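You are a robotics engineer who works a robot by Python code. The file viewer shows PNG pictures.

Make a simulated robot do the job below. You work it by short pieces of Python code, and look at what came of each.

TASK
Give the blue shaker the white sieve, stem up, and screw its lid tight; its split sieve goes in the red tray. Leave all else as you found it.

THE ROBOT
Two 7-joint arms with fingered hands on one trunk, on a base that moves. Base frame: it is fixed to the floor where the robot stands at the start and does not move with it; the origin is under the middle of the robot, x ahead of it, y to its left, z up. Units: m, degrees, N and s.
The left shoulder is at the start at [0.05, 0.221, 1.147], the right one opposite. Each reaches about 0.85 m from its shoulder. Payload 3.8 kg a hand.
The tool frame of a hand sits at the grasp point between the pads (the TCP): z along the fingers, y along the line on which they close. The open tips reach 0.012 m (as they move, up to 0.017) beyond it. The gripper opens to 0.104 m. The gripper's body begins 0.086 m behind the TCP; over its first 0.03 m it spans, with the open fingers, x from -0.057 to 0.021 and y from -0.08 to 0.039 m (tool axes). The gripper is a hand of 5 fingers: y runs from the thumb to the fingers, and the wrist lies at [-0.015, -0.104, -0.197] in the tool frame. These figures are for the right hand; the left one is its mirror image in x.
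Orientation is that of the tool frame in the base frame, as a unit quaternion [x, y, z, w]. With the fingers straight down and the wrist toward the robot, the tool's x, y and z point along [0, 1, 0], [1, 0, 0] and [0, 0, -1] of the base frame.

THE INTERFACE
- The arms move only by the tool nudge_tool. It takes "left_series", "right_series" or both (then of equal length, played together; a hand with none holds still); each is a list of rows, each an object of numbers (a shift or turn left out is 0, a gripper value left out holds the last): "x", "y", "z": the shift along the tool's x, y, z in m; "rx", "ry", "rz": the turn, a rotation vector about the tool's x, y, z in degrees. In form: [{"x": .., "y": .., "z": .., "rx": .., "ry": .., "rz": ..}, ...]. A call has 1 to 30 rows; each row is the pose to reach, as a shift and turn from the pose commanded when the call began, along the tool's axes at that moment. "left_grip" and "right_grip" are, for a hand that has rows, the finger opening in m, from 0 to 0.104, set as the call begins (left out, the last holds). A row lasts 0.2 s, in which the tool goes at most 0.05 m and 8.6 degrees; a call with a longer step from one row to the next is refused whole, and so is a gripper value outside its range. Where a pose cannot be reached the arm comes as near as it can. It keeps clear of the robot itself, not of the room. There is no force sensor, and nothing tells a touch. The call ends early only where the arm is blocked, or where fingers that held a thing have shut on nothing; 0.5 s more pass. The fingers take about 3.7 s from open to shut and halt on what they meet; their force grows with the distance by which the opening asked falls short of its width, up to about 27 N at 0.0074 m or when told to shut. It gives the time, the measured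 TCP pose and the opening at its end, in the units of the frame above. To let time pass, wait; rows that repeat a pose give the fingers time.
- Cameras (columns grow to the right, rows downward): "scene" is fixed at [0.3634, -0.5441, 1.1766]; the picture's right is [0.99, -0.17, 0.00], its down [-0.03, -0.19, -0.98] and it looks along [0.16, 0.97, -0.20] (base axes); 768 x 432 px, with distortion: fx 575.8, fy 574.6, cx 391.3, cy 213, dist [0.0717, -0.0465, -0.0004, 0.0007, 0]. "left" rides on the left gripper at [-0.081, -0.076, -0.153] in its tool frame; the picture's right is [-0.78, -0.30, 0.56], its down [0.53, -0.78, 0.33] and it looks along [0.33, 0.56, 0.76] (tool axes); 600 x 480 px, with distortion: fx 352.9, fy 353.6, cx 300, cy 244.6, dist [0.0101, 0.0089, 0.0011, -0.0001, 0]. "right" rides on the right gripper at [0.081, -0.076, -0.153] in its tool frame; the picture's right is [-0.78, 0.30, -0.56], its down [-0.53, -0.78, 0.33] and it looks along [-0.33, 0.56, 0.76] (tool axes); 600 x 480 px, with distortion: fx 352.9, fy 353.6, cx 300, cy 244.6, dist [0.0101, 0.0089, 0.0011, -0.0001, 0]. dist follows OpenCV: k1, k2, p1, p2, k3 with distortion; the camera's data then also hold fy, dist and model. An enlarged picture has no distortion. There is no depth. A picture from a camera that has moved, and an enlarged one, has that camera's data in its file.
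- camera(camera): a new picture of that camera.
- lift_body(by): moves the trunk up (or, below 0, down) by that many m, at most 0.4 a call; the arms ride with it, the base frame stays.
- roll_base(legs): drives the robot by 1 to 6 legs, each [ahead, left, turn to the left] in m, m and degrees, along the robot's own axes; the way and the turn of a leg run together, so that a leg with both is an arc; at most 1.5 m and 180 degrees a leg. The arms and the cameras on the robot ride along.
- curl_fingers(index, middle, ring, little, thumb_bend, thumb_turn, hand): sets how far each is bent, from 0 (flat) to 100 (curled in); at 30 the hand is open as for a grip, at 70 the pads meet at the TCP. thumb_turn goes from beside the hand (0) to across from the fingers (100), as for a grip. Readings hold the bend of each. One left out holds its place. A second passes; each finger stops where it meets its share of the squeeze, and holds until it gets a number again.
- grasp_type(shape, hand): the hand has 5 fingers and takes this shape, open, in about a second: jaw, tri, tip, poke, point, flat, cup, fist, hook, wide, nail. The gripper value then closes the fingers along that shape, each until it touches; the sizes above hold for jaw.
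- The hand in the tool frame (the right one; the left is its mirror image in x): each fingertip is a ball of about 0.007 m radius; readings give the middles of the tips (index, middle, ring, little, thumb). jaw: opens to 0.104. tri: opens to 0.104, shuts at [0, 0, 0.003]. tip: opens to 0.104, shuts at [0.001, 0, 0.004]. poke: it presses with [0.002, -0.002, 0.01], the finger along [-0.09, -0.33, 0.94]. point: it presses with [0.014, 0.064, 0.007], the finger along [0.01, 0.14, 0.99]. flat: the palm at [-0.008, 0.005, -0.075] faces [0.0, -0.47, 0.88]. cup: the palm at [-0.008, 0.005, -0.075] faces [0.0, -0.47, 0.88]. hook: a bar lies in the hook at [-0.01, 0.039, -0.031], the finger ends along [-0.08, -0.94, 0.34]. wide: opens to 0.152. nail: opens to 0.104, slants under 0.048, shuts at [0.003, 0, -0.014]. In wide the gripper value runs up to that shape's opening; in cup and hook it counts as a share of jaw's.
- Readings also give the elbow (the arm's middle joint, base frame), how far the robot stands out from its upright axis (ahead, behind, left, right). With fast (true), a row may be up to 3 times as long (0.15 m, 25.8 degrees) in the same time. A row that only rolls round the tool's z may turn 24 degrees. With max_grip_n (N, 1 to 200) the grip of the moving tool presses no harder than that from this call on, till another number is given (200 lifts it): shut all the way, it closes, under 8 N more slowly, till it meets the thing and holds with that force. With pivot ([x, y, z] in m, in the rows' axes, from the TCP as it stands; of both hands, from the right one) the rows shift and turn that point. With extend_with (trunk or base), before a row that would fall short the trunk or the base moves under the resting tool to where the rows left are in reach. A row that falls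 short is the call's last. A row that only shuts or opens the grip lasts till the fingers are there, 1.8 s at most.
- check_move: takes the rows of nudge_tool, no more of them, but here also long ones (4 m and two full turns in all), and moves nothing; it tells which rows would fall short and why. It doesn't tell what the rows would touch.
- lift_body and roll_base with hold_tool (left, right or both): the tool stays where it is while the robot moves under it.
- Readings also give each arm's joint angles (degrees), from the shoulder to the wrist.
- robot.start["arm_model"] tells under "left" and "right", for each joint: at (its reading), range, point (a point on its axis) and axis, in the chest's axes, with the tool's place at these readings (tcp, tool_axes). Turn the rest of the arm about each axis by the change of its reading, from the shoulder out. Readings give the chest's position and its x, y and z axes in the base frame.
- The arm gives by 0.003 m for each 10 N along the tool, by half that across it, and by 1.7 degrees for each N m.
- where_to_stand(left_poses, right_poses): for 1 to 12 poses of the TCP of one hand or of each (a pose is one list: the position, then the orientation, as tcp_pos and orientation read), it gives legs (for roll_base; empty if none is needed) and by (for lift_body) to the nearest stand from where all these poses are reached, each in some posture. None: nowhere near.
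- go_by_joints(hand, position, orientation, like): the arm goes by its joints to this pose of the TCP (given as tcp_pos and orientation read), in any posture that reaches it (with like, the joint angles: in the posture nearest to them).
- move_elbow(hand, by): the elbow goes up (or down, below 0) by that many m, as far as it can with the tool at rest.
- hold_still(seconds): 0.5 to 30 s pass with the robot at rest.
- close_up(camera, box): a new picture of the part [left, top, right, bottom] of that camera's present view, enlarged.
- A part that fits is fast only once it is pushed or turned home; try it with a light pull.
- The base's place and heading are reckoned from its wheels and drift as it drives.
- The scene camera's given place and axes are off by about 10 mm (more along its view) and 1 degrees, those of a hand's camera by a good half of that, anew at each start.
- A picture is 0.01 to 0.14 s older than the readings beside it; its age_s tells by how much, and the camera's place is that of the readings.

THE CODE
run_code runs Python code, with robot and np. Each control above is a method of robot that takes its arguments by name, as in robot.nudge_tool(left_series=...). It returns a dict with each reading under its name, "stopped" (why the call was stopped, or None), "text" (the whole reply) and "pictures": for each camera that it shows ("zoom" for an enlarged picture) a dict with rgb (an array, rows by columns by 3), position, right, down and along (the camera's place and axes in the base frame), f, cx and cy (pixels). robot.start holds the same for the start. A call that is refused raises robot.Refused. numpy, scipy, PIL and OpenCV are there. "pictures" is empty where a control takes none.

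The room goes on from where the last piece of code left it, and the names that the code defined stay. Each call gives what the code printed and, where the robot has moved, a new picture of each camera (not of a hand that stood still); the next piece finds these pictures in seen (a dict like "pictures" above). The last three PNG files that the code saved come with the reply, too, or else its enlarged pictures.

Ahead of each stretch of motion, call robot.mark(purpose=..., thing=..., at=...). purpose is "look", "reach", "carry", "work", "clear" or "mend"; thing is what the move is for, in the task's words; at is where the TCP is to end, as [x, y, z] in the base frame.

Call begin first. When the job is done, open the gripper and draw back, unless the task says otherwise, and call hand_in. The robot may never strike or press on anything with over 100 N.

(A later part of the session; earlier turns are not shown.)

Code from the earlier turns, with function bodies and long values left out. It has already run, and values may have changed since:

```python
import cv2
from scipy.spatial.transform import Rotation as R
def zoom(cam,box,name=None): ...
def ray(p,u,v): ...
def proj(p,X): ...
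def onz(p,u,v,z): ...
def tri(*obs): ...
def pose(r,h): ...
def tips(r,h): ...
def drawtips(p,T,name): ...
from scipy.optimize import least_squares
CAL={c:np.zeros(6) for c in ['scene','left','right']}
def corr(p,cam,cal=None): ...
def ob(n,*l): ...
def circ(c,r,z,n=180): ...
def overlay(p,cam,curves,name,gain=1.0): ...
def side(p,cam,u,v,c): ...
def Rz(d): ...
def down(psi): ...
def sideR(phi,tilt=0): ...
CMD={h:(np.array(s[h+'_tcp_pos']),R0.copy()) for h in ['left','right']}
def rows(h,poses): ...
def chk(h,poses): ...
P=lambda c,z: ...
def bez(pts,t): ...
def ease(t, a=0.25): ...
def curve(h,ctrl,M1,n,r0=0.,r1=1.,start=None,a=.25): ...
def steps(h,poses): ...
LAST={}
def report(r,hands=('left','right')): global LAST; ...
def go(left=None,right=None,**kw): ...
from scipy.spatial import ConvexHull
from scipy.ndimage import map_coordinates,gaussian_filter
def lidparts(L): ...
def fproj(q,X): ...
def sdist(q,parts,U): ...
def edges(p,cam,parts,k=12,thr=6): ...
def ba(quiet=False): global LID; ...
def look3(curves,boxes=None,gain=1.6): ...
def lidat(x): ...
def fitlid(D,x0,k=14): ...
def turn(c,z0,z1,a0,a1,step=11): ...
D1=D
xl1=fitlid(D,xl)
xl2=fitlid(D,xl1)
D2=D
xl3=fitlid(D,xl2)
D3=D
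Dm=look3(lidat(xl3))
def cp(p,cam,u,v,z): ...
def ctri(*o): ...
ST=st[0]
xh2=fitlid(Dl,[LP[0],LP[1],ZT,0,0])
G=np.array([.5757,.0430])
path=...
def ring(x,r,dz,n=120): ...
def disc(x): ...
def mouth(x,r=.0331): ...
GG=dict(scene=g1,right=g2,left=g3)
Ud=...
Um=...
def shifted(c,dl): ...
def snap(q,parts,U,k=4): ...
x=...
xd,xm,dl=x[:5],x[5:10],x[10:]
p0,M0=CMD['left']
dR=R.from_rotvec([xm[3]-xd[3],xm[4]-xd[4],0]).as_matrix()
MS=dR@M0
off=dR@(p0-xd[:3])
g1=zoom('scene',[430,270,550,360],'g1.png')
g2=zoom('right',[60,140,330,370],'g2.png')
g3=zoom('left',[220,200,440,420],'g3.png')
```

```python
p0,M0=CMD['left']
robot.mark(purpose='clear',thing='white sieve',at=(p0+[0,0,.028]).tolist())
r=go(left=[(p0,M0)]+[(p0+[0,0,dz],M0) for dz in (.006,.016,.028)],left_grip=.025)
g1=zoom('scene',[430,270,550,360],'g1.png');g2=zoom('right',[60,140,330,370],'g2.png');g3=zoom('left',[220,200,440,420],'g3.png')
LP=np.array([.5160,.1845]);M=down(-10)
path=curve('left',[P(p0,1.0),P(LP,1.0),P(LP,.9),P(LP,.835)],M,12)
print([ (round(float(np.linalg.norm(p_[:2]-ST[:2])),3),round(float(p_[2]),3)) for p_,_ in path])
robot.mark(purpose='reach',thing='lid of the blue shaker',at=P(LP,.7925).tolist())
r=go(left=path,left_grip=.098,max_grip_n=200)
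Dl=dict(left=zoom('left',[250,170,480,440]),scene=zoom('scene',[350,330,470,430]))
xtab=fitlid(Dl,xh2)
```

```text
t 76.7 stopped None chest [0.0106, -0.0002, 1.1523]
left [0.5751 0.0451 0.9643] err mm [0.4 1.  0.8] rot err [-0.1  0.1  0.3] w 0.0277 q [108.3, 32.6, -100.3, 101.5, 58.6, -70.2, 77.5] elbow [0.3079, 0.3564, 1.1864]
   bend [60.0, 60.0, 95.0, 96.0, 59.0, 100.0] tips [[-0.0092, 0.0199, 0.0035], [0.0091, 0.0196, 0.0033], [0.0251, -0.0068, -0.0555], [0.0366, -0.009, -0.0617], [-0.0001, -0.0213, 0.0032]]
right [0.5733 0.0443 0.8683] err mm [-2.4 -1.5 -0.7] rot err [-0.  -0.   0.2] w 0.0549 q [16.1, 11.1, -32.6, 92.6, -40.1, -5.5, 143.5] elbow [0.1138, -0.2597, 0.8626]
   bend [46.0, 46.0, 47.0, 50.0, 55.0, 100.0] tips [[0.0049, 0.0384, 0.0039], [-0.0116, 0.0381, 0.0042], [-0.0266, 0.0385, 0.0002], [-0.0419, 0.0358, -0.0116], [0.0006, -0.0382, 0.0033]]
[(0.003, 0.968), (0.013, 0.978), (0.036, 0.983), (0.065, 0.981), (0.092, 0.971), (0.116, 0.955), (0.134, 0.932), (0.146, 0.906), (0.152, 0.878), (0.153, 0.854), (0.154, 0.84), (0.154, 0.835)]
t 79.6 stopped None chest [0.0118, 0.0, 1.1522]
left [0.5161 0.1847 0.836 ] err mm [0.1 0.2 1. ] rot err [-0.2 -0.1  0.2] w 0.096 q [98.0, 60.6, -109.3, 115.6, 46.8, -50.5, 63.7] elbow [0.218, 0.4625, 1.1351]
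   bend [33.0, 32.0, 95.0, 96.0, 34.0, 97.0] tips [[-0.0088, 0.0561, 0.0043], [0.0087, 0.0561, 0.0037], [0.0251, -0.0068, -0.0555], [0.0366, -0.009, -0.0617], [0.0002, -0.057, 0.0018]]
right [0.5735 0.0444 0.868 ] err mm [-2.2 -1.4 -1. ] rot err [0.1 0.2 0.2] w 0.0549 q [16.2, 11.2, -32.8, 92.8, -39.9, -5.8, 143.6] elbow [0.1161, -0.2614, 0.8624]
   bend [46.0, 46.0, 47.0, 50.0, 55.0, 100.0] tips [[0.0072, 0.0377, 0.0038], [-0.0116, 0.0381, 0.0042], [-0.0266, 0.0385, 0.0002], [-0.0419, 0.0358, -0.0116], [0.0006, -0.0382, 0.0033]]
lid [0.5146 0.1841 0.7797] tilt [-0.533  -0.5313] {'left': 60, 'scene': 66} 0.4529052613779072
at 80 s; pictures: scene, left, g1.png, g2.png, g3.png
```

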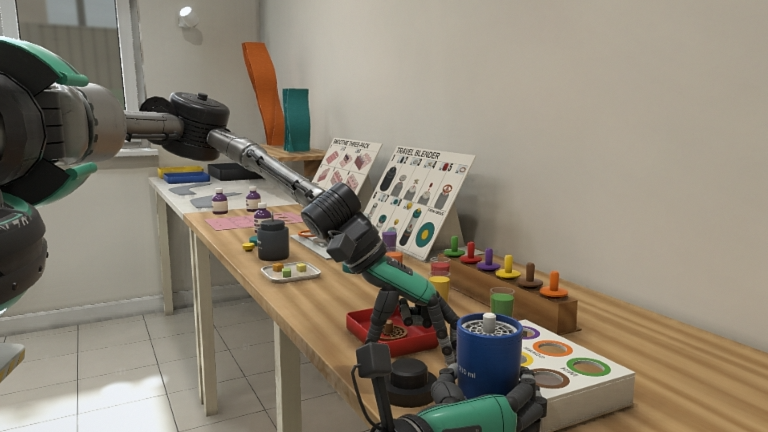

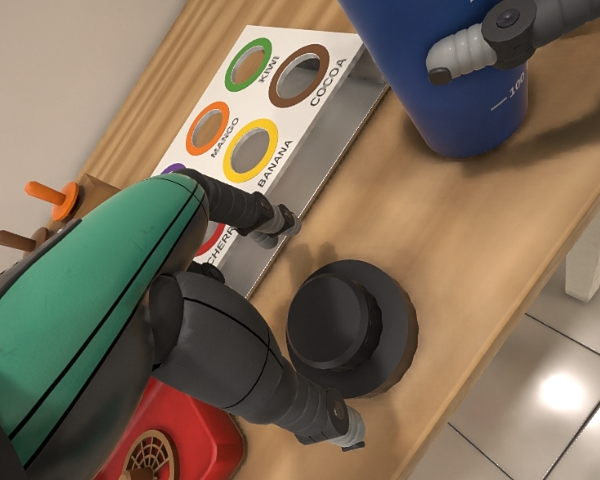

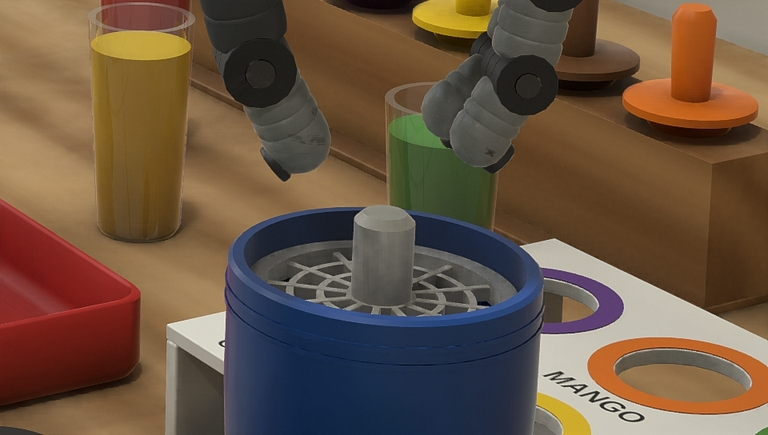

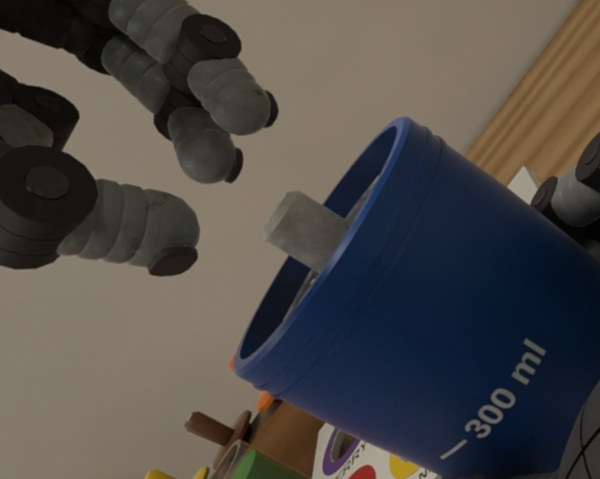

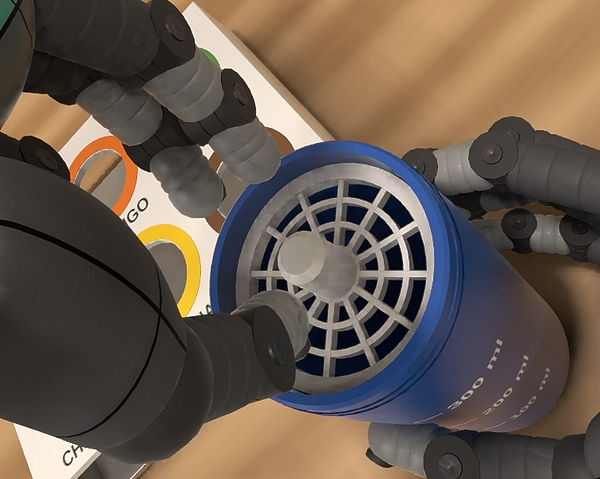

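```python
LP=np.array([.5158,.1850])
r=go(left=[(P(LP,zz),M) for zz in (.823,.806,.796,.7922)])
r=go(left=[CMD['left']]*4,left_grip=0.)
C=np.array([.5757,.0435]);M=down(65)
if .06<r['left_width']<.085:
    robot.mark(purpose='carry',thing='lid onto the blue shaker',at=P(C,.935).tolist())
    up=[(P(LP,.80),down(-10))]
    path=up+curve('left',[P(LP,.88),P(LP,1.03),P(C,1.02),P(C,.966)],M,16,.25,.97,start=up[-1],a=.15)
    print(steps('left',path));chk('left',path)
    print([ (round(float(np.linalg.norm(p_[:2]-C)),3),round(float(p_[2]),3)) for p_,_ in path])
    r=go(left=path)
    BX=dict(left=[190,190,460,470],right=[30,110,360,400],scene=[410,255,580,385])
    D=look3([],BX);xl6=fitlid(D,[C[0],C[1],.953,0,0])
    for i,c in enumerate(D): overlay(D[c],c,lidat(xl6)+mouth(xm),f'o{i+1}.png',1.6)
```

```text
t 80.9 stopped None chest [0.011, -0.0001, 1.1518]
left [0.5161 0.1851 0.7922] err mm [0.3 0.1 0. ] rot err [-0.2 -0.1  0.2] w 0.096 q [93.4, 58.2, -111.4, 112.1, 40.3, -46.8, 68.1] elbow [0.2263, 0.4539, 1.1202]
   bend [33.0, 32.0, 95.0, 96.0, 34.0, 97.0] tips [[-0.0088, 0.0561, 0.0043], [0.0087, 0.0561, 0.0037], [0.0251, -0.0068, -0.0555], [0.0366, -0.009, -0.0617], [0.0002, -0.057, 0.0018]]
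right [0.5734 0.0444 0.868 ] err mm [-2.3 -1.4 -1. ] rot err [0.1 0.2 0.2] w 0.0549 q [16.0, 11.0, -32.6, 92.6, -40.1, -5.6, 143.6] elbow [0.1141, -0.2639, 0.8631]
   bend [46.0, 46.0, 47.0, 50.0, 55.0, 100.0] tips [[0.0072, 0.0377, 0.0038], [-0.0116, 0.0381, 0.0042], [-0.0266, 0.0385, 0.0002], [-0.0419, 0.0358, -0.0116], [0.0006, -0.0382, 0.0033]]
t 83.0 stopped None chest [0.011, -0.0, 1.1518]
left [0.5161 0.1851 0.7925] err mm [0.3 0.1 0.3] rot err [-0.2 -0.1  0.2] w 0.0744 q [93.4, 58.2, -111.4, 112.1, 40.3, -46.8, 68.1] elbow [0.2263, 0.4539, 1.1202]
   bend [37.0, 41.0, 100.0, 100.0, 47.0, 99.0] tips [[-0.0076, 0.0478, 0.0055], [0.009, 0.0458, 0.0042], [0.0243, -0.0059, -0.0618], [0.0358, -0.0077, -0.0693], [-0.0007, -0.0423, 0.0026]]
right [0.5735 0.0444 0.868 ] err mm [-2.2 -1.4 -1. ] rot err [-0.  -0.   0.2] w 0.0549 q [16.0, 11.0, -32.6, 92.5, -40.1, -5.5, 143.6] elbow [0.1141, -0.2639, 0.8631]
   bend [46.0, 46.0, 47.0, 50.0, 55.0, 100.0] tips [[0.0072, 0.0377, 0.0038], [-0.0116, 0.0381, 0.0042], [-0.0266, 0.0385, 0.0002], [-0.0432, 0.0351, -0.0131], [0.0006, -0.0382, 0.0033]]
(np.float64(0.022922937140662136), np.float64(7.659313725490213))
every row is in reach
left fingertips at the last pose, as now bent (base frame): [[0.602, 0.084, 0.961], [0.586, 0.088, 0.963], [0.55, 0.048, 1.03], [0.539, 0.053, 1.036], [0.558, 0.005, 0.964]]
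[(0.154, 0.8), (0.154, 0.805), (0.154, 0.819), (0.153, 0.841), (0.151, 0.864), (0.147, 0.887), (0.142, 0.909), (0.134, 0.93), (0.123, 0.951), (0.109, 0.969), (0.091, 0.983), (0.071, 0.993), (0.048, 0.998), (0.026, 0.995), (0.007, 0.983), (0.0, 0.971), (0.0, 0.966)]
t 86.8 stopped None chest [0.011, -0.0, 1.1518]
left [0.5756 0.0443 0.9659] err mm [-0.1  0.8 -0.1] rot err [0.1 0.1 0. ] w 0.0708 q [108.4, 7.6, -101.6, 71.7, 73.1, -106.1, 124.7] elbow [0.3381, 0.2301, 1.1916]
   bend [38.0, 41.0, 100.0, 100.0, 49.0, 99.0] tips [[-0.0081, 0.0468, 0.0055], [0.009, 0.0458, 0.0042], [0.025, -0.0048, -0.0662], [0.0365, -0.0062, -0.0701], [-0.0007, -0.0423, 0.0026]]
right [0.5735 0.0444 0.868 ] err mm [-2.2 -1.4 -1. ] rot err [-0.  -0.   0.2] w 0.0547 q [16.1, 11.1, -32.6, 92.6, -40.1, -5.5, 143.6] elbow [0.1159, -0.2627, 0.8634]
   bend [46.0, 46.0, 47.0, 50.0, 55.0, 100.0] tips [[0.0072, 0.0377, 0.0038], [-0.0116, 0.0381, 0.0042], [-0.0266, 0.0385, 0.0002], [-0.0415, 0.036, -0.0135], [0.0006, -0.0382, 0.0033]]
lid [0.5781 0.0451 0.954 ] tilt [-0.3714 -0.4638] {'left': 45, 'right': 58, 'scene': 81} 0.4109957606996394
at 87 s; pictures: scene, left, o1.png, o2.png, o3.png
```

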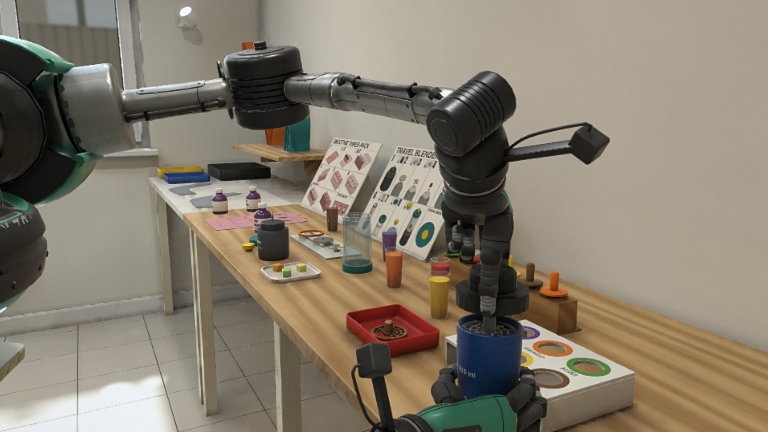

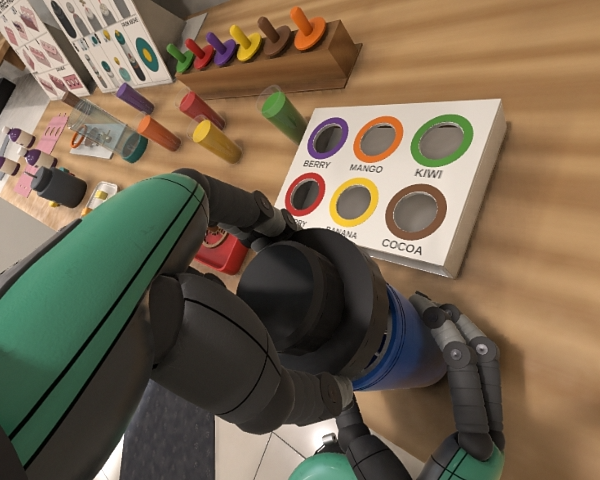

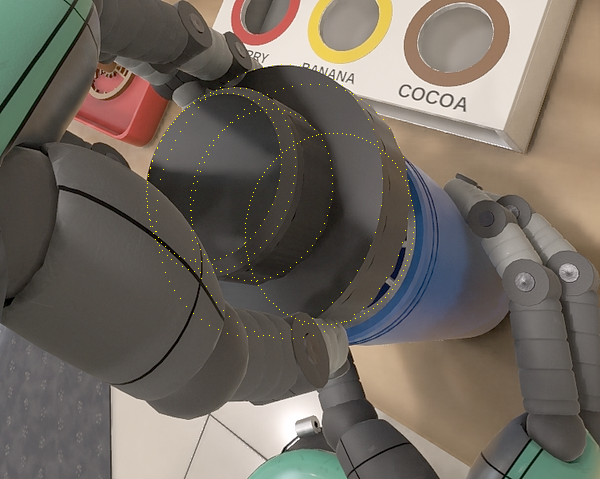

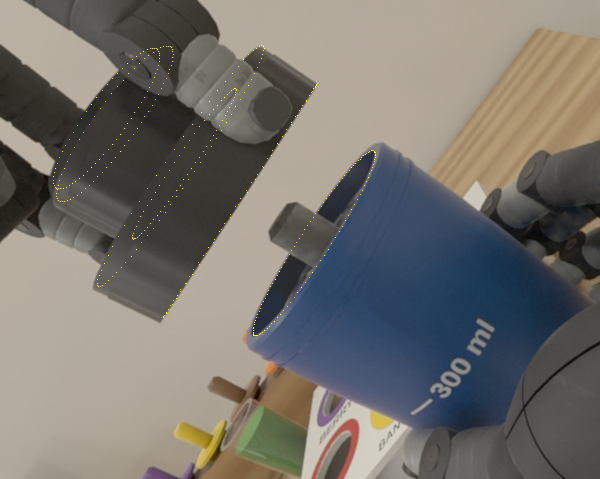

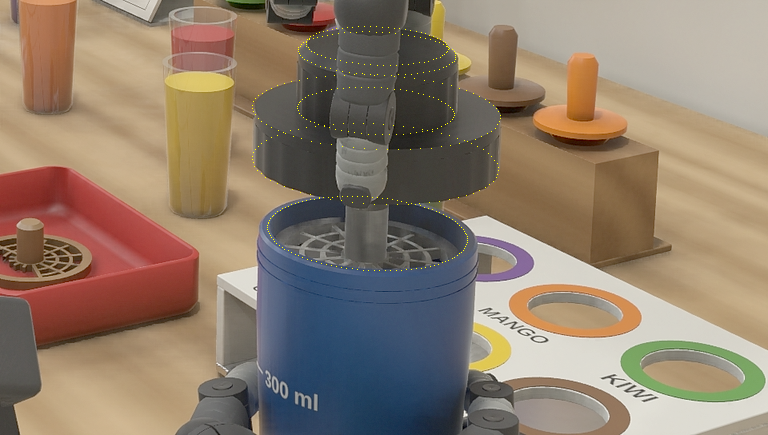

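```python
p_,M_=pose(LAST,'left');pl_=D['left'];Mc=np.stack([pl_['right'],pl_['down'],pl_['along']],1)
CAL['left']=CAL['left']+np.r_[0,0,0,Mc.T@M_@np.array([.002,.001,.0005])]
xa=fitlid({k:D[k] for k in ['scene','right']},xl6);xl6=fitlid(D,xl6)
g1=zoom('scene',[430,270,550,360]);g2=zoom('right',[60,140,330,370]);GG=dict(scene=g1,right=g2)
x=xm.copy()
Um=dict(scene=[(240,260),(245,245),(255,235),(283,219),(246,273),(260,284),(310,306),(380,317),(450,314),(500,301),(520,286),(525,273),(520,258),(505,246)],right=[(393,127),(245,360),(350,232),(300,306),(396,140),(256,356)])
for it in range(2):
    U={c:snap(corr(GG[c],c),mouth(x),Um[c],5) for c in GG}
    so=least_squares(lambda x:np.concatenate([sdist(corr(GG[c],c),mouth(x),U[c]) for c in GG]),x,x_scale=.01,loss='soft_l1');x=so.x
print('mouth',x[:3],np.degrees(x[3:]),np.abs(so.fun).mean());xm2=x
for i,c in enumerate(GG): overlay(GG[c],c,lidat(xl6)+mouth(xm2),f'o{i+1}.png',1.6)
```

```text
lid [0.5784 0.0453 0.9539] tilt [-0.4843 -0.416 ] {'scene': 81, 'right': 58} 0.31673236757469186
lid [0.5781 0.0452 0.954 ] tilt [-0.3858 -0.4634] {'left': 46, 'right': 59, 'scene': 78} 0.5646785265878691
mouth [0.5761 0.044  0.9299] [-0.0971  0.6051] 1.2093906567981
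at 87 s; pictures: o1.png, o2.png
```

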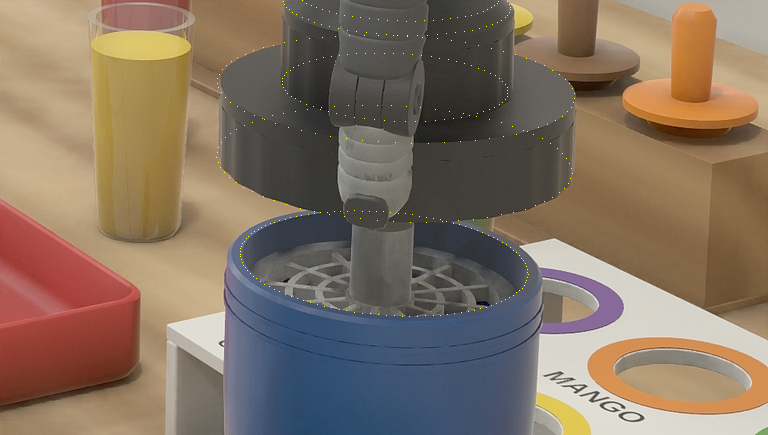

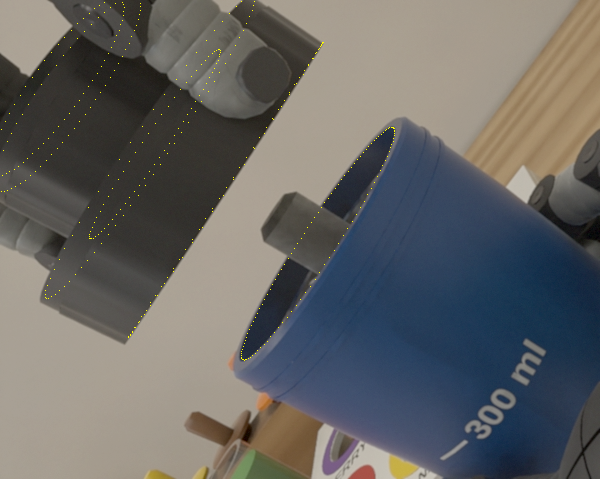

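```python
C=np.array([.5760,.0439]);offT=M.T@(CMD['left'][0]-np.array([.5782,.0452,.954]));print(offT)
def withoff(path,o): return [(p_+M_@o,M_) for p_,M_ in path]
r=go(left=withoff([(P(C,zz),M) for zz in (.946,.937,.931,.926,.9215)],offT))
D=look3([]);xl7=fitlid(D,[C[0],C[1],.9225,0,0])
for i,c in enumerate(D): overlay(D[c],c,lidat(xl7),f'o{i+1}.png',1.6)
```

```text
[ 0.0015 -0.0026 -0.012 ]
t 88.2 stopped None chest [0.0112, -0.0001, 1.1517]
left [0.5737 0.0412 0.9328] err mm [ 0.2 -1.  -0.7] rot err [ 0.   0.1 -0.1] w 0.0708 q [105.3, 7.4, -102.6, 72.1, 71.2, -104.2, 126.5] elbow [0.3431, 0.2289, 1.18]
   bend [38.0, 41.0, 100.0, 100.0, 49.0, 100.0] tips [[-0.008, 0.046, 0.0063], [0.009, 0.0458, 0.0042], [0.025, -0.0048, -0.0662], [0.0365, -0.0062, -0.0701], [0.0012, -0.0423, 0.003]]
right [0.5737 0.0448 0.868 ] err mm [-2. -1. -1.] rot err [-0.  -0.   0.2] w 0.055 q [16.1, 11.1, -32.7, 92.6, -40.1, -5.7, 143.6] elbow [0.1166, -0.2639, 0.8638]
   bend [46.0, 46.0, 47.0, 50.0, 55.0, 100.0] tips [[0.0072, 0.0377, 0.0038], [-0.0116, 0.0381, 0.0042], [-0.0266, 0.0385, 0.0002], [-0.0427, 0.0356, -0.0124], [0.0006, -0.0382, 0.0033]]
lid [0.5759 0.0436 0.9217] tilt [-0.0532  0.8811] {'left': 29, 'right': 42, 'scene': 93} 0.4977249394054108
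at 88 s; pictures: scene, left, o1.png, o2.png, o3.png
```

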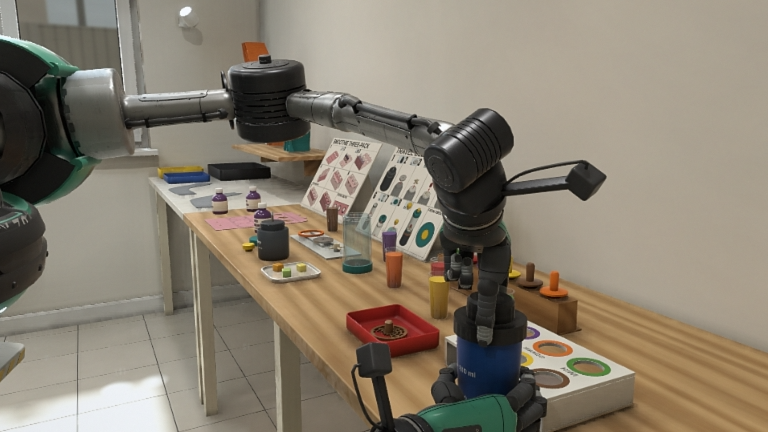

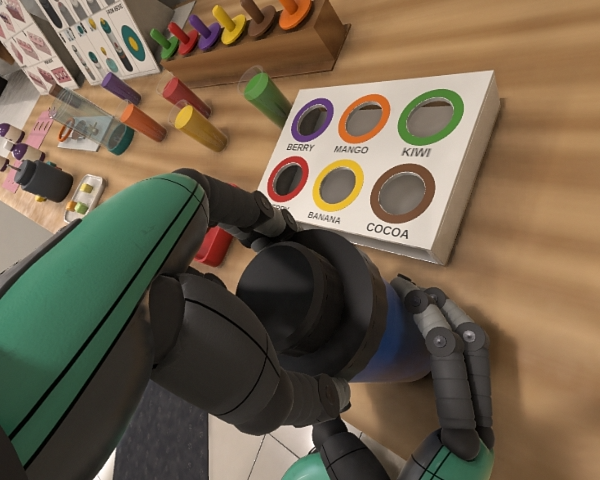

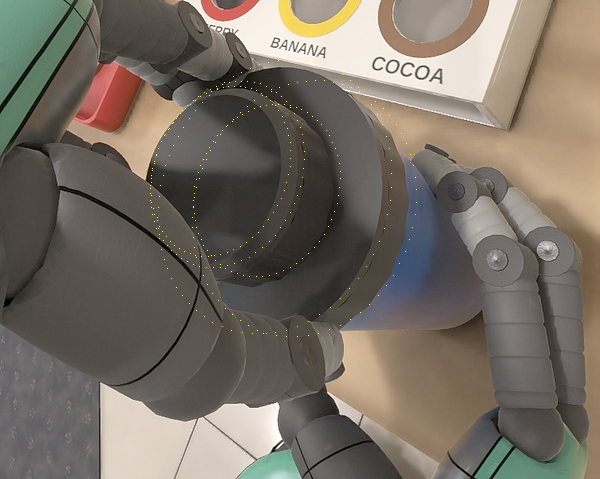

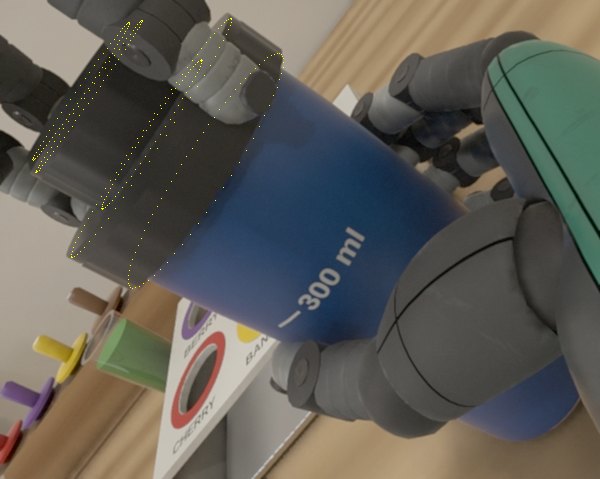

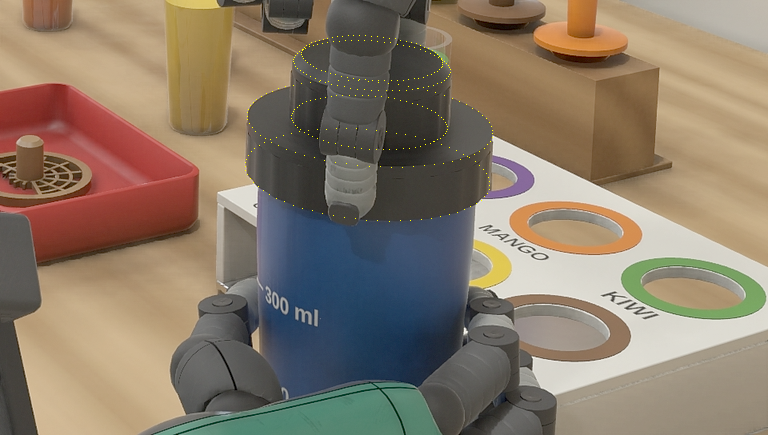

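```python
def lidnow(x0,draw=True):
    D=look3([]);x=fitlid({k:D[k] for k in ['scene','right']},x0)
    if draw:
        for i,c in enumerate(D): overlay(D[c],c,lidat(x) if c!='left' else [],f'o{i+1}.png',1.6)
    return D,x
print('ref after 70deg',end=' ');fitlid({k:D1[k] for k in ['scene','right']},xl1)
print('ref after 190deg',end=' ');fitlid({k:D2[k] for k in ['scene','right']},xl2)
print('ref after 370deg',end=' ');fitlid({k:D3[k] for k in ['scene','right']},xl3)
robot.mark(purpose='work',thing='lid of the blue shaker (screw tight)',at=P(C,.930).tolist())
C=np.array([.5757,.0436])
path=withoff(turn(C,.9213,.9190,65,-115,step=12),offT);chk('left',path)
r=go(left=path)
D,xl8=lidnow(xl7-[0,0,.002,0,0])
```

```text
ref after 70deg lid [0.5759 0.0437 0.9169] tilt [-0.1296  0.3759] {'scene': 95, 'right': 31} 0.2203742771412891
ref after 190deg lid [0.5734 0.0402 0.9196] tilt [-0.3948  0.0069] {'scene': 92, 'right': 46} 0.49184108301666163
ref after 370deg lid [0.5738 0.0397 0.9217] tilt [-0.2444  0.4521] {'scene': 94, 'right': 33} 0.4292101807274946
every row is in reach
left fingertips at the last pose, as now bent (base frame): [[0.551, 0.007, 0.926], [0.567, 0.001, 0.928], [0.602, 0.039, 0.998], [0.614, 0.035, 1.002], [0.596, 0.083, 0.929]]
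t 92.7 stopped None chest [0.011, -0.0, 1.1518]
left [0.5763 0.0467 0.9327] err mm [-1.9  1.4  1.7] rot err [-0.3  0.1  0. ] w 0.07 q [94.4, 16.9, -85.4, 48.1, 122.2, -86.4, -85.2] elbow [0.3407, 0.278, 1.1303]
   bend [37.0, 41.0, 100.0, 100.0, 49.0, 99.0] tips [[-0.0083, 0.0473, 0.0063], [0.009, 0.0458, 0.0042], [0.025, -0.0048, -0.0662], [0.0365, -0.0062, -0.0701], [-0.0001, -0.0413, 0.0032]]
right [0.5756 0.0452 0.8686] err mm [-0.1 -0.6 -0.4] rot err [-0.1 -0.2 -0. ] w 0.0547 q [15.9, 10.7, -32.4, 92.5, -40.4, -5.5, 143.4] elbow [0.1144, -0.2609, 0.8657]
   bend [46.0, 46.0, 47.0, 50.0, 55.0, 100.0] tips [[0.0072, 0.0377, 0.0038], [-0.0116, 0.0381, 0.0042], [-0.0266, 0.0385, 0.0002], [-0.0435, 0.035, -0.0128], [0.0006, -0.0382, 0.0033]]
lid [0.5744 0.0416 0.9202] tilt [-0.0817  0.4127] {'scene': 76, 'right': 37} 0.47998868917030296
at 93 s; pictures: scene, left, o1.png, o2.png, o3.png
```

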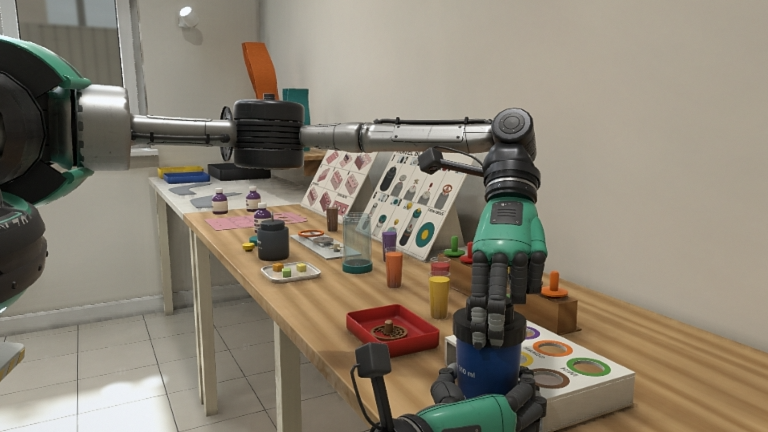

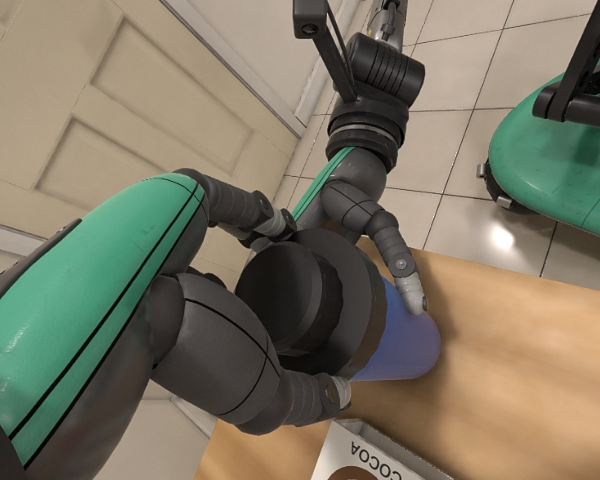

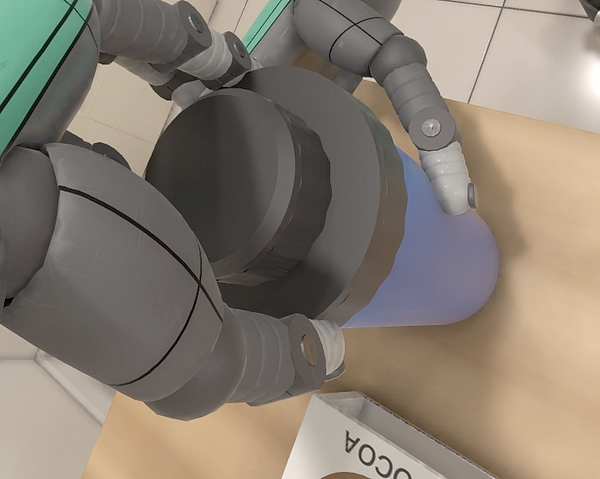

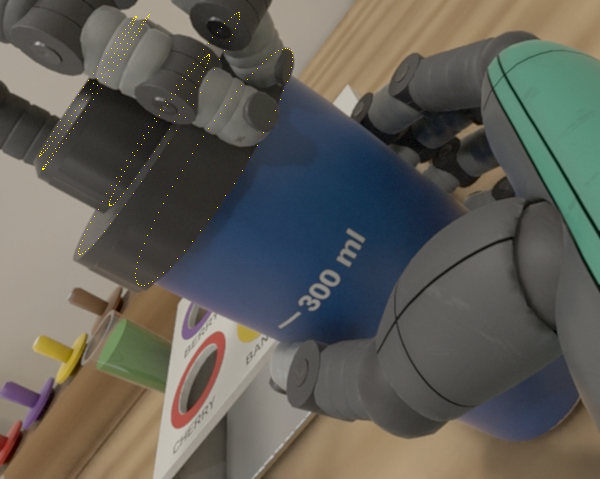

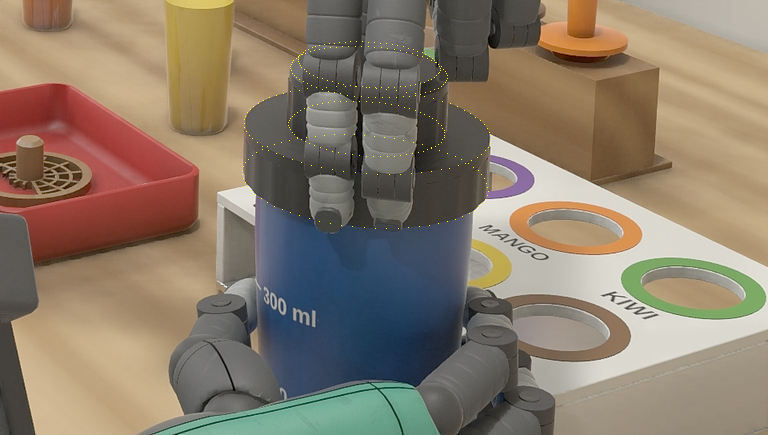

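```python
TPL=D2['right']['rgb'][222:332,275:372].astype(np.float32)
def gauge(D):
    im=D['right']['rgb'].astype(np.float32);m=cv2.matchTemplate(im,TPL,cv2.TM_CCOEFF_NORMED)
    j,i=np.unravel_index(m.argmax(),m.shape)
    sub=lambda a,b,c:(a-c)/(2*(a-2*b+c))
    o=np.array([i+sub(*m[j,i-1:i+2])-275,j+sub(*m[j-1:j+2,i])-222])
    g=gaussian_filter(im[...,2]-im[...,0],1.);ds=[]
    for u in [(318,298),(326,287),(334,276),(342,265)]:
        u=np.array(u)+o;ss=np.arange(90,200,.25);pp=u+ss[:,None]*np.array([-.89,-.456])
        v=map_coordinates(g,[pp[:,1],pp[:,0]],order=3);gr=np.gradient(v);b=gr.argmin();w=np.clip(-gr[b-12:b+13],0,None)**2;ds.append((ss[b-12:b+13]*w).sum()/w.sum())
    return 'print shift',o.round(1),'match',round(float(m.max()),2),'gap px',np.round(np.mean(ds),1)
for n,d in [('70',D1),('190',D2),('370',D3),('370 free',Dm),('now',D)]: print(n,gauge(d))
```

```text
70 ('print shift', array([-1.4, -1.9]), 'match', 0.99, 'gap px', np.float64(122.2))
190 ('print shift', array([-0.,  0.]), 'match', 1.0, 'gap px', np.float64(126.9))
370 ('print shift', array([-0.4, -1. ]), 'match', 0.99, 'gap px', np.float64(135.6))
370 free ('print shift', array([-1.1, -1.7]), 'match', 0.98, 'gap px', np.float64(136.0))
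now ('print shift', array([-2.8, -1.6]), 'match', 0.98, 'gap px', np.float64(132.0))
at 93 s; pictures: none, as the robot has not moved
```

```python
C=np.array([.5753,.0430]);z=.9328
p0,M0=CMD['left'];tr=turn(C,z,z,-115,60,step=18)
back=[(p0,M0)]+[(p0+(p_-p0)*min(1,(i+1)/2),M_) for i,(p_,M_) in enumerate(tr)]
r=go(left=back,left_grip=.104)
Dm,xlm=lidnow(xl8,False);print(gauge(Dm))
if not r['stopped']:
    r=go(left=[CMD['left']]*2+turn(C,z,z-.0022,60,-110,step=12),left_grip=0.)
D,xl9=lidnow(xl8-[0,0,.002,0,0]);print(gauge(D))
```

```text
Traceback (most recent call last):
  File "code44", line 5, in <module>
    r=go(left=back,left_grip=.104)
  File "code9", line 34, in go
    r=robot.nudge_tool(**a,**kw)
Refused: row 3 steps farther than a row can; nothing moved
at 93 s; pictures: scene
```

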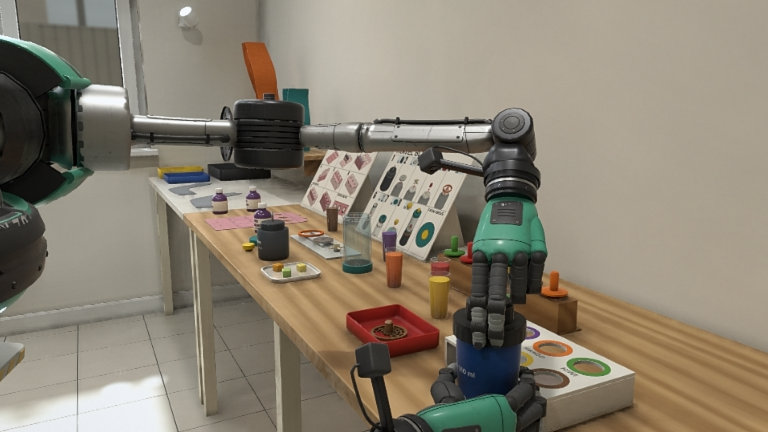

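```python
r=go(left=[(p0,M0)]+tr,left_grip=.104)
Dm,xlm=lidnow(xl8,False);print(gauge(Dm))
if not r['stopped']:
    r=go(left=[CMD['left']]*2+turn(C,z,z-.0022,60,-110,step=12),left_grip=0.)
D,xl9=lidnow(xl8-[0,0,.002,0,0]);print(gauge(D))
```

```text
t 97.4 stopped None chest [0.0108, -0.0, 1.1522]
left [0.5749 0.0428 0.9325] err mm [-0.4 -0.2 -0.3] rot err [0.  0.1 0.1] w 0.0995 q [107.7, 8.5, -106.0, 74.8, 72.8, -100.0, 124.1] elbow [0.3422, 0.2339, 1.1891]
   bend [30.0, 30.0, 95.0, 96.0, 14.0, 97.0] tips [[-0.0091, 0.0597, 0.0033], [0.0082, 0.0585, 0.0042], [0.0248, -0.0072, -0.0552], [0.0356, -0.0079, -0.0612], [0.0005, -0.06, 0.0009]]
right [0.5755 0.0448 0.8688] err mm [-0.2 -1.  -0.2] rot err [0.1 0.1 0. ] w 0.0547 q [16.0, 11.0, -32.6, 92.5, -40.2, -5.5, 143.7] elbow [0.1145, -0.2634, 0.8622]
   bend [46.0, 46.0, 47.0, 50.0, 55.0, 100.0] tips [[0.0072, 0.0377, 0.0038], [-0.0116, 0.0381, 0.0042], [-0.0266, 0.0385, 0.0002], [-0.0423, 0.0361, -0.012], [0.0006, -0.0382, 0.0033]]
lid [0.5742 0.0398 0.9208] tilt [0.6673 0.7208] {'scene': 92, 'right': 53} 0.5874526206852314
('print shift', array([-1.1, -2.7]), 'match', 0.98, 'gap px', np.float64(131.7))
t 103.4 stopped None chest [0.0108, 0.0001, 1.1525]
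left [0.5746 0.0437 0.9318] err mm [-0.7  0.7  1.2] rot err [-0.6 -0.  -0.1] w 0.0784 q [94.3, 20.3, -85.8, 54.1, 122.1, -81.8, -79.3] elbow [0.3314, 0.2952, 1.1287]
   bend [44.0, 45.0, 100.0, 100.0, 36.0, 99.0] tips [[-0.009, 0.0409, 0.0041], [0.0091, 0.04, 0.0042], [0.0248, -0.0048, -0.0649], [0.037, -0.0056, -0.0711], [0.0002, -0.0468, 0.0042]]
right [0.5742 0.0462 0.868 ] err mm [-1.5  0.4 -1. ] rot err [-0.  -0.3 -0. ] w 0.0547 q [16.1, 10.8, -32.6, 92.6, -40.4, -5.7, 143.5] elbow [0.1115, -0.2606, 0.8631]
   bend [46.0, 47.0, 47.0, 50.0, 55.0, 100.0] tips [[0.0072, 0.0377, 0.0038], [-0.0116, 0.0381, 0.0042], [-0.0266, 0.0385, 0.0002], [-0.043, 0.0353, -0.0133], [0.0006, -0.0382, 0.0033]]
lid [0.5751 0.0456 0.918 ] tilt [-0.8846  0.6544] {'scene': 70, 'right': 38} 0.32418588367474693
('print shift', array([-5., -1.]), 'match', 0.99, 'gap px', np.float64(125.0))
at 103 s; pictures: scene, left, o1.png, o2.png, o3.png
```

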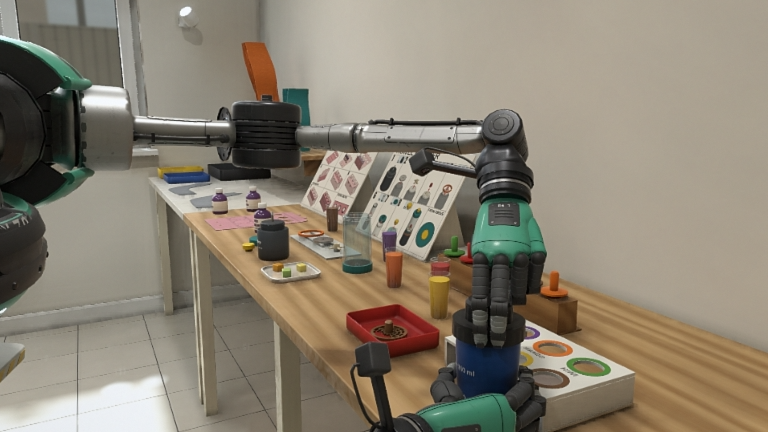

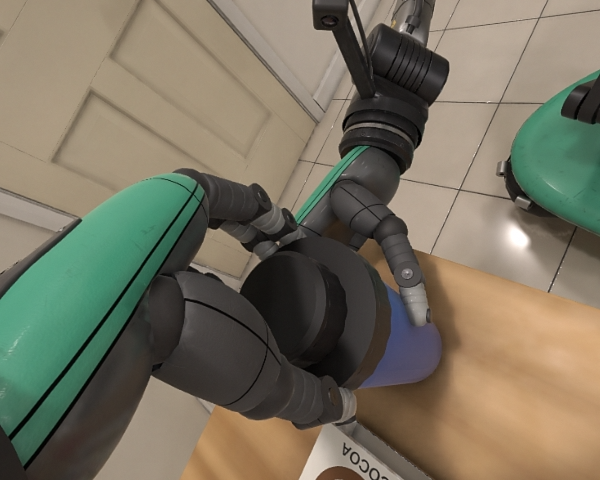

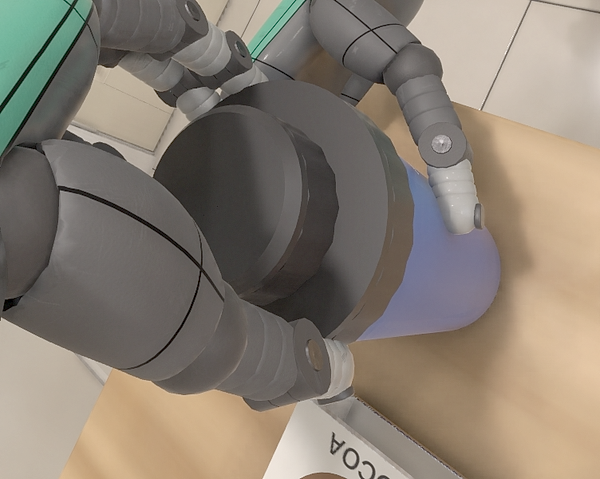

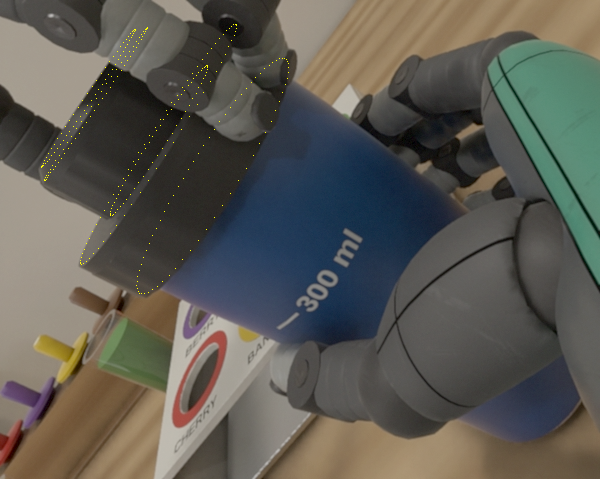

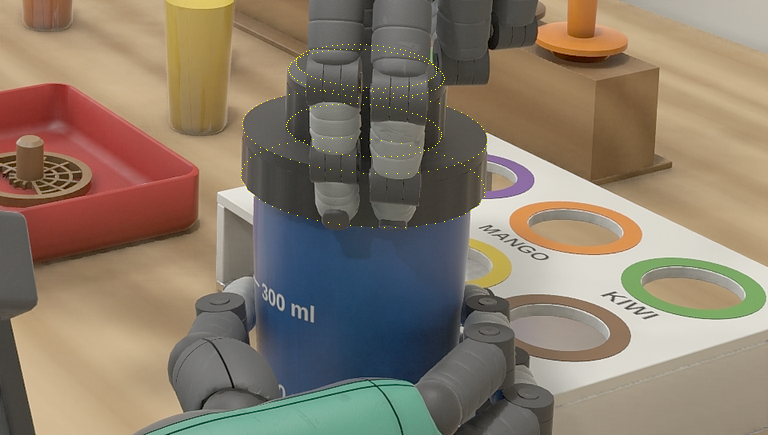

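```python
z=.9303;p0,M0=CMD['left']
r=go(left=[(p0,M0)]+turn(C,z,z,-110,60,step=18),left_grip=.104)
Dm,xlm=lidnow(xl9,False);print(gauge(Dm))
if not r['stopped']:
    r=go(left=[CMD['left']]*2+turn(C,z,z-.0013,60,-55,step=11),left_grip=0.)
D,xl10=lidnow(xl9-[0,0,.001,0,0]);print(gauge(D))
```

```text
t 107.8 stopped None chest [0.0106, 0.0, 1.1524]
left [0.5733 0.041  0.9307] err mm [-2.  -2.   0.4] rot err [ 0.   0.  -0.1] w 0.0993 q [109.3, 8.3, -108.3, 75.4, 74.8, -98.3, 124.9] elbow [0.3408, 0.2344, 1.1938]
   bend [31.0, 30.0, 95.0, 96.0, 32.0, 97.0] tips [[-0.0088, 0.0584, 0.002], [0.0094, 0.0591, 0.0043], [0.025, -0.0067, -0.0553], [0.0366, -0.0085, -0.0616], [0.0003, -0.06, 0.0018]]
right [0.5742 0.0439 0.8687] err mm [-1.5 -1.9 -0.3] rot err [0.1 0.  0.1] w 0.055 q [16.1, 11.2, -32.7, 92.7, -40.2, -5.7, 143.8] elbow [0.116, -0.2606, 0.8645]
   bend [46.0, 47.0, 47.0, 50.0, 55.0, 100.0] tips [[0.0063, 0.0384, 0.0051], [-0.0116, 0.0381, 0.0042], [-0.0266, 0.0385, 0.0002], [-0.043, 0.0353, -0.0133], [0.0006, -0.0382, 0.0033]]
lid [0.5754 0.0417 0.9183] tilt [0.4931 1.2864] {'scene': 91, 'right': 45} 0.3653063184784079
('print shift', array([-2.7, -3.3]), 'match', 0.98, 'gap px', np.float64(124.8))
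t 112.9 stopped None chest [0.0105, 0.0005, 1.1535]
left [0.5757 0.0436 0.93  ] err mm [0.4 0.6 1. ] rot err [-0.3  0.1  1.5] w 0.0763 q [105.6, 36.8, -103.4, 89.3, 98.3, -44.2, -3.1] elbow [0.2984, 0.3739, 1.1719]
   bend [42.0, 44.0, 100.0, 100.0, 41.0, 96.0] tips [[-0.0073, 0.0445, 0.0051], [0.0107, 0.042, 0.004], [0.0263, -0.0042, -0.0668], [0.037, -0.0056, -0.0708], [-0.0065, -0.0439, 0.0037]]
right [0.5748 0.0443 0.868 ] err mm [-0.9 -1.5 -1. ] rot err [-0.  -0.  -1.5] w 0.0532 q [14.9, 9.3, -31.4, 92.8, -41.7, -6.3, 142.9] elbow [0.109, -0.2532, 0.8627]
   bend [47.0, 47.0, 47.0, 51.0, 51.0, 100.0] tips [[0.0049, 0.0372, 0.004], [-0.0109, 0.0365, 0.0025], [-0.0278, 0.0368, 0.0001], [-0.043, 0.0353, -0.0133], [-0.0007, -0.0392, 0.003]]
lid [0.5741 0.0424 0.9169] tilt [ 0.5858 -1.4738] {'scene': 84, 'right': 66} 0.6818757002535942
('print shift', array([-6.1, 10.9]), 'match', 0.88, 'gap px', np.float64(117.3))
at 113 s; pictures: scene, left, o1.png, o2.png, o3.png
```

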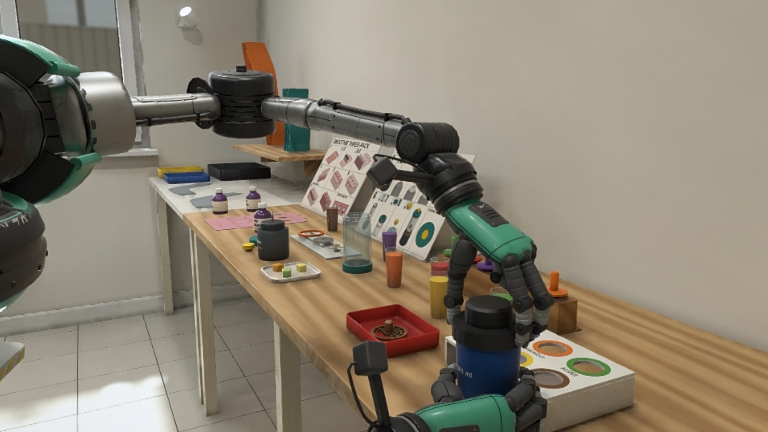

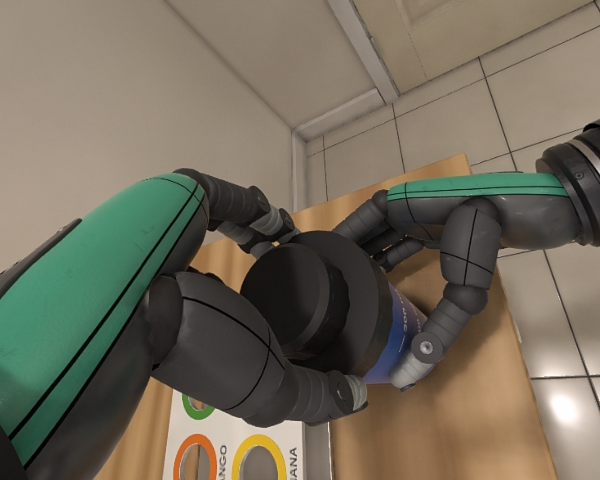

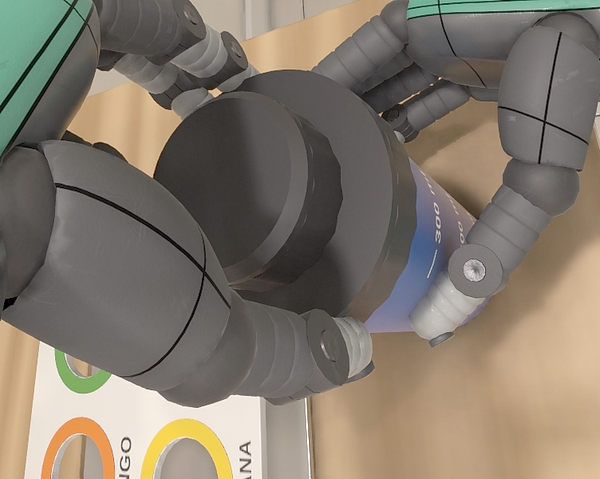

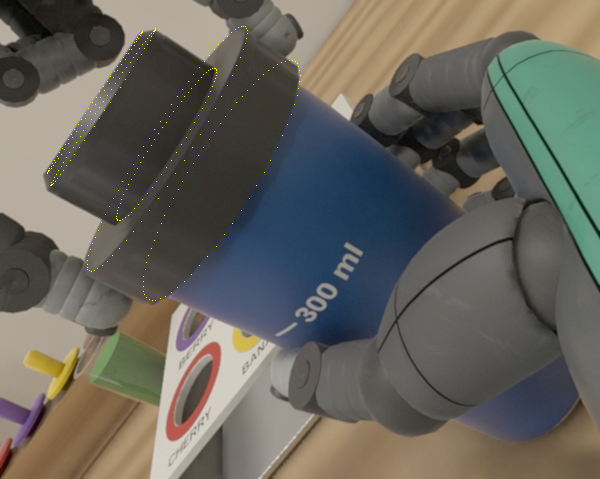

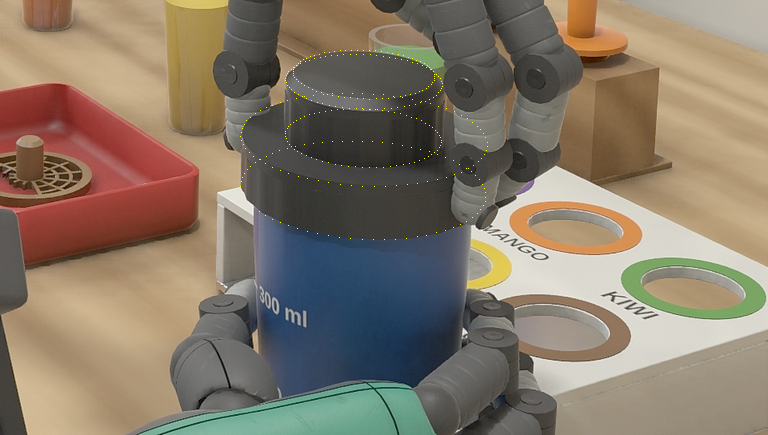

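```python
Dprev=D;p0,M0=CMD['left']
r=go(left=[(p0,down(a)) for a in (-58.5,-62)])
D,xl11=lidnow(xl10);print(gauge(D))
```

```text
t 113.7 stopped None chest [0.0107, 0.0005, 1.1535]
left [0.5761 0.0437 0.9303] err mm [0.8 0.7 1.3] rot err [-0.1  0.1  1.7] w 0.0753 q [103.1, 36.3, -100.1, 86.2, 103.6, -47.0, -15.0] elbow [0.3002, 0.3725, 1.1666]
   bend [41.0, 44.0, 100.0, 100.0, 41.0, 100.0] tips [[-0.0073, 0.0437, 0.0046], [0.01, 0.0415, 0.0043], [0.0263, -0.0042, -0.0668], [0.037, -0.0056, -0.0708], [-0.0001, -0.0434, 0.0041]]
right [0.5747 0.0447 0.868 ] err mm [-1.  -1.1 -1. ] rot err [-0.1 -0.1 -1.7] w 0.0527 q [14.6, 9.0, -31.2, 92.9, -42.0, -6.4, 142.8] elbow [0.1095, -0.252, 0.8591]
   bend [47.0, 47.0, 48.0, 51.0, 51.0, 100.0] tips [[0.0049, 0.0372, 0.004], [-0.0108, 0.0373, 0.004], [-0.0278, 0.0368, 0.0001], [-0.043, 0.0353, -0.0133], [-0.0007, -0.0392, 0.003]]
lid [0.5719 0.0396 0.918 ] tilt [ 0.9287 -1.871 ] {'scene': 70, 'right': 70} 0.5279483388506208
('print shift', array([-8. , 19.1]), 'match', 0.7, 'gap px', np.float64(117.4))
at 114 s; pictures: scene, left, o1.png, o2.png, o3.png
```

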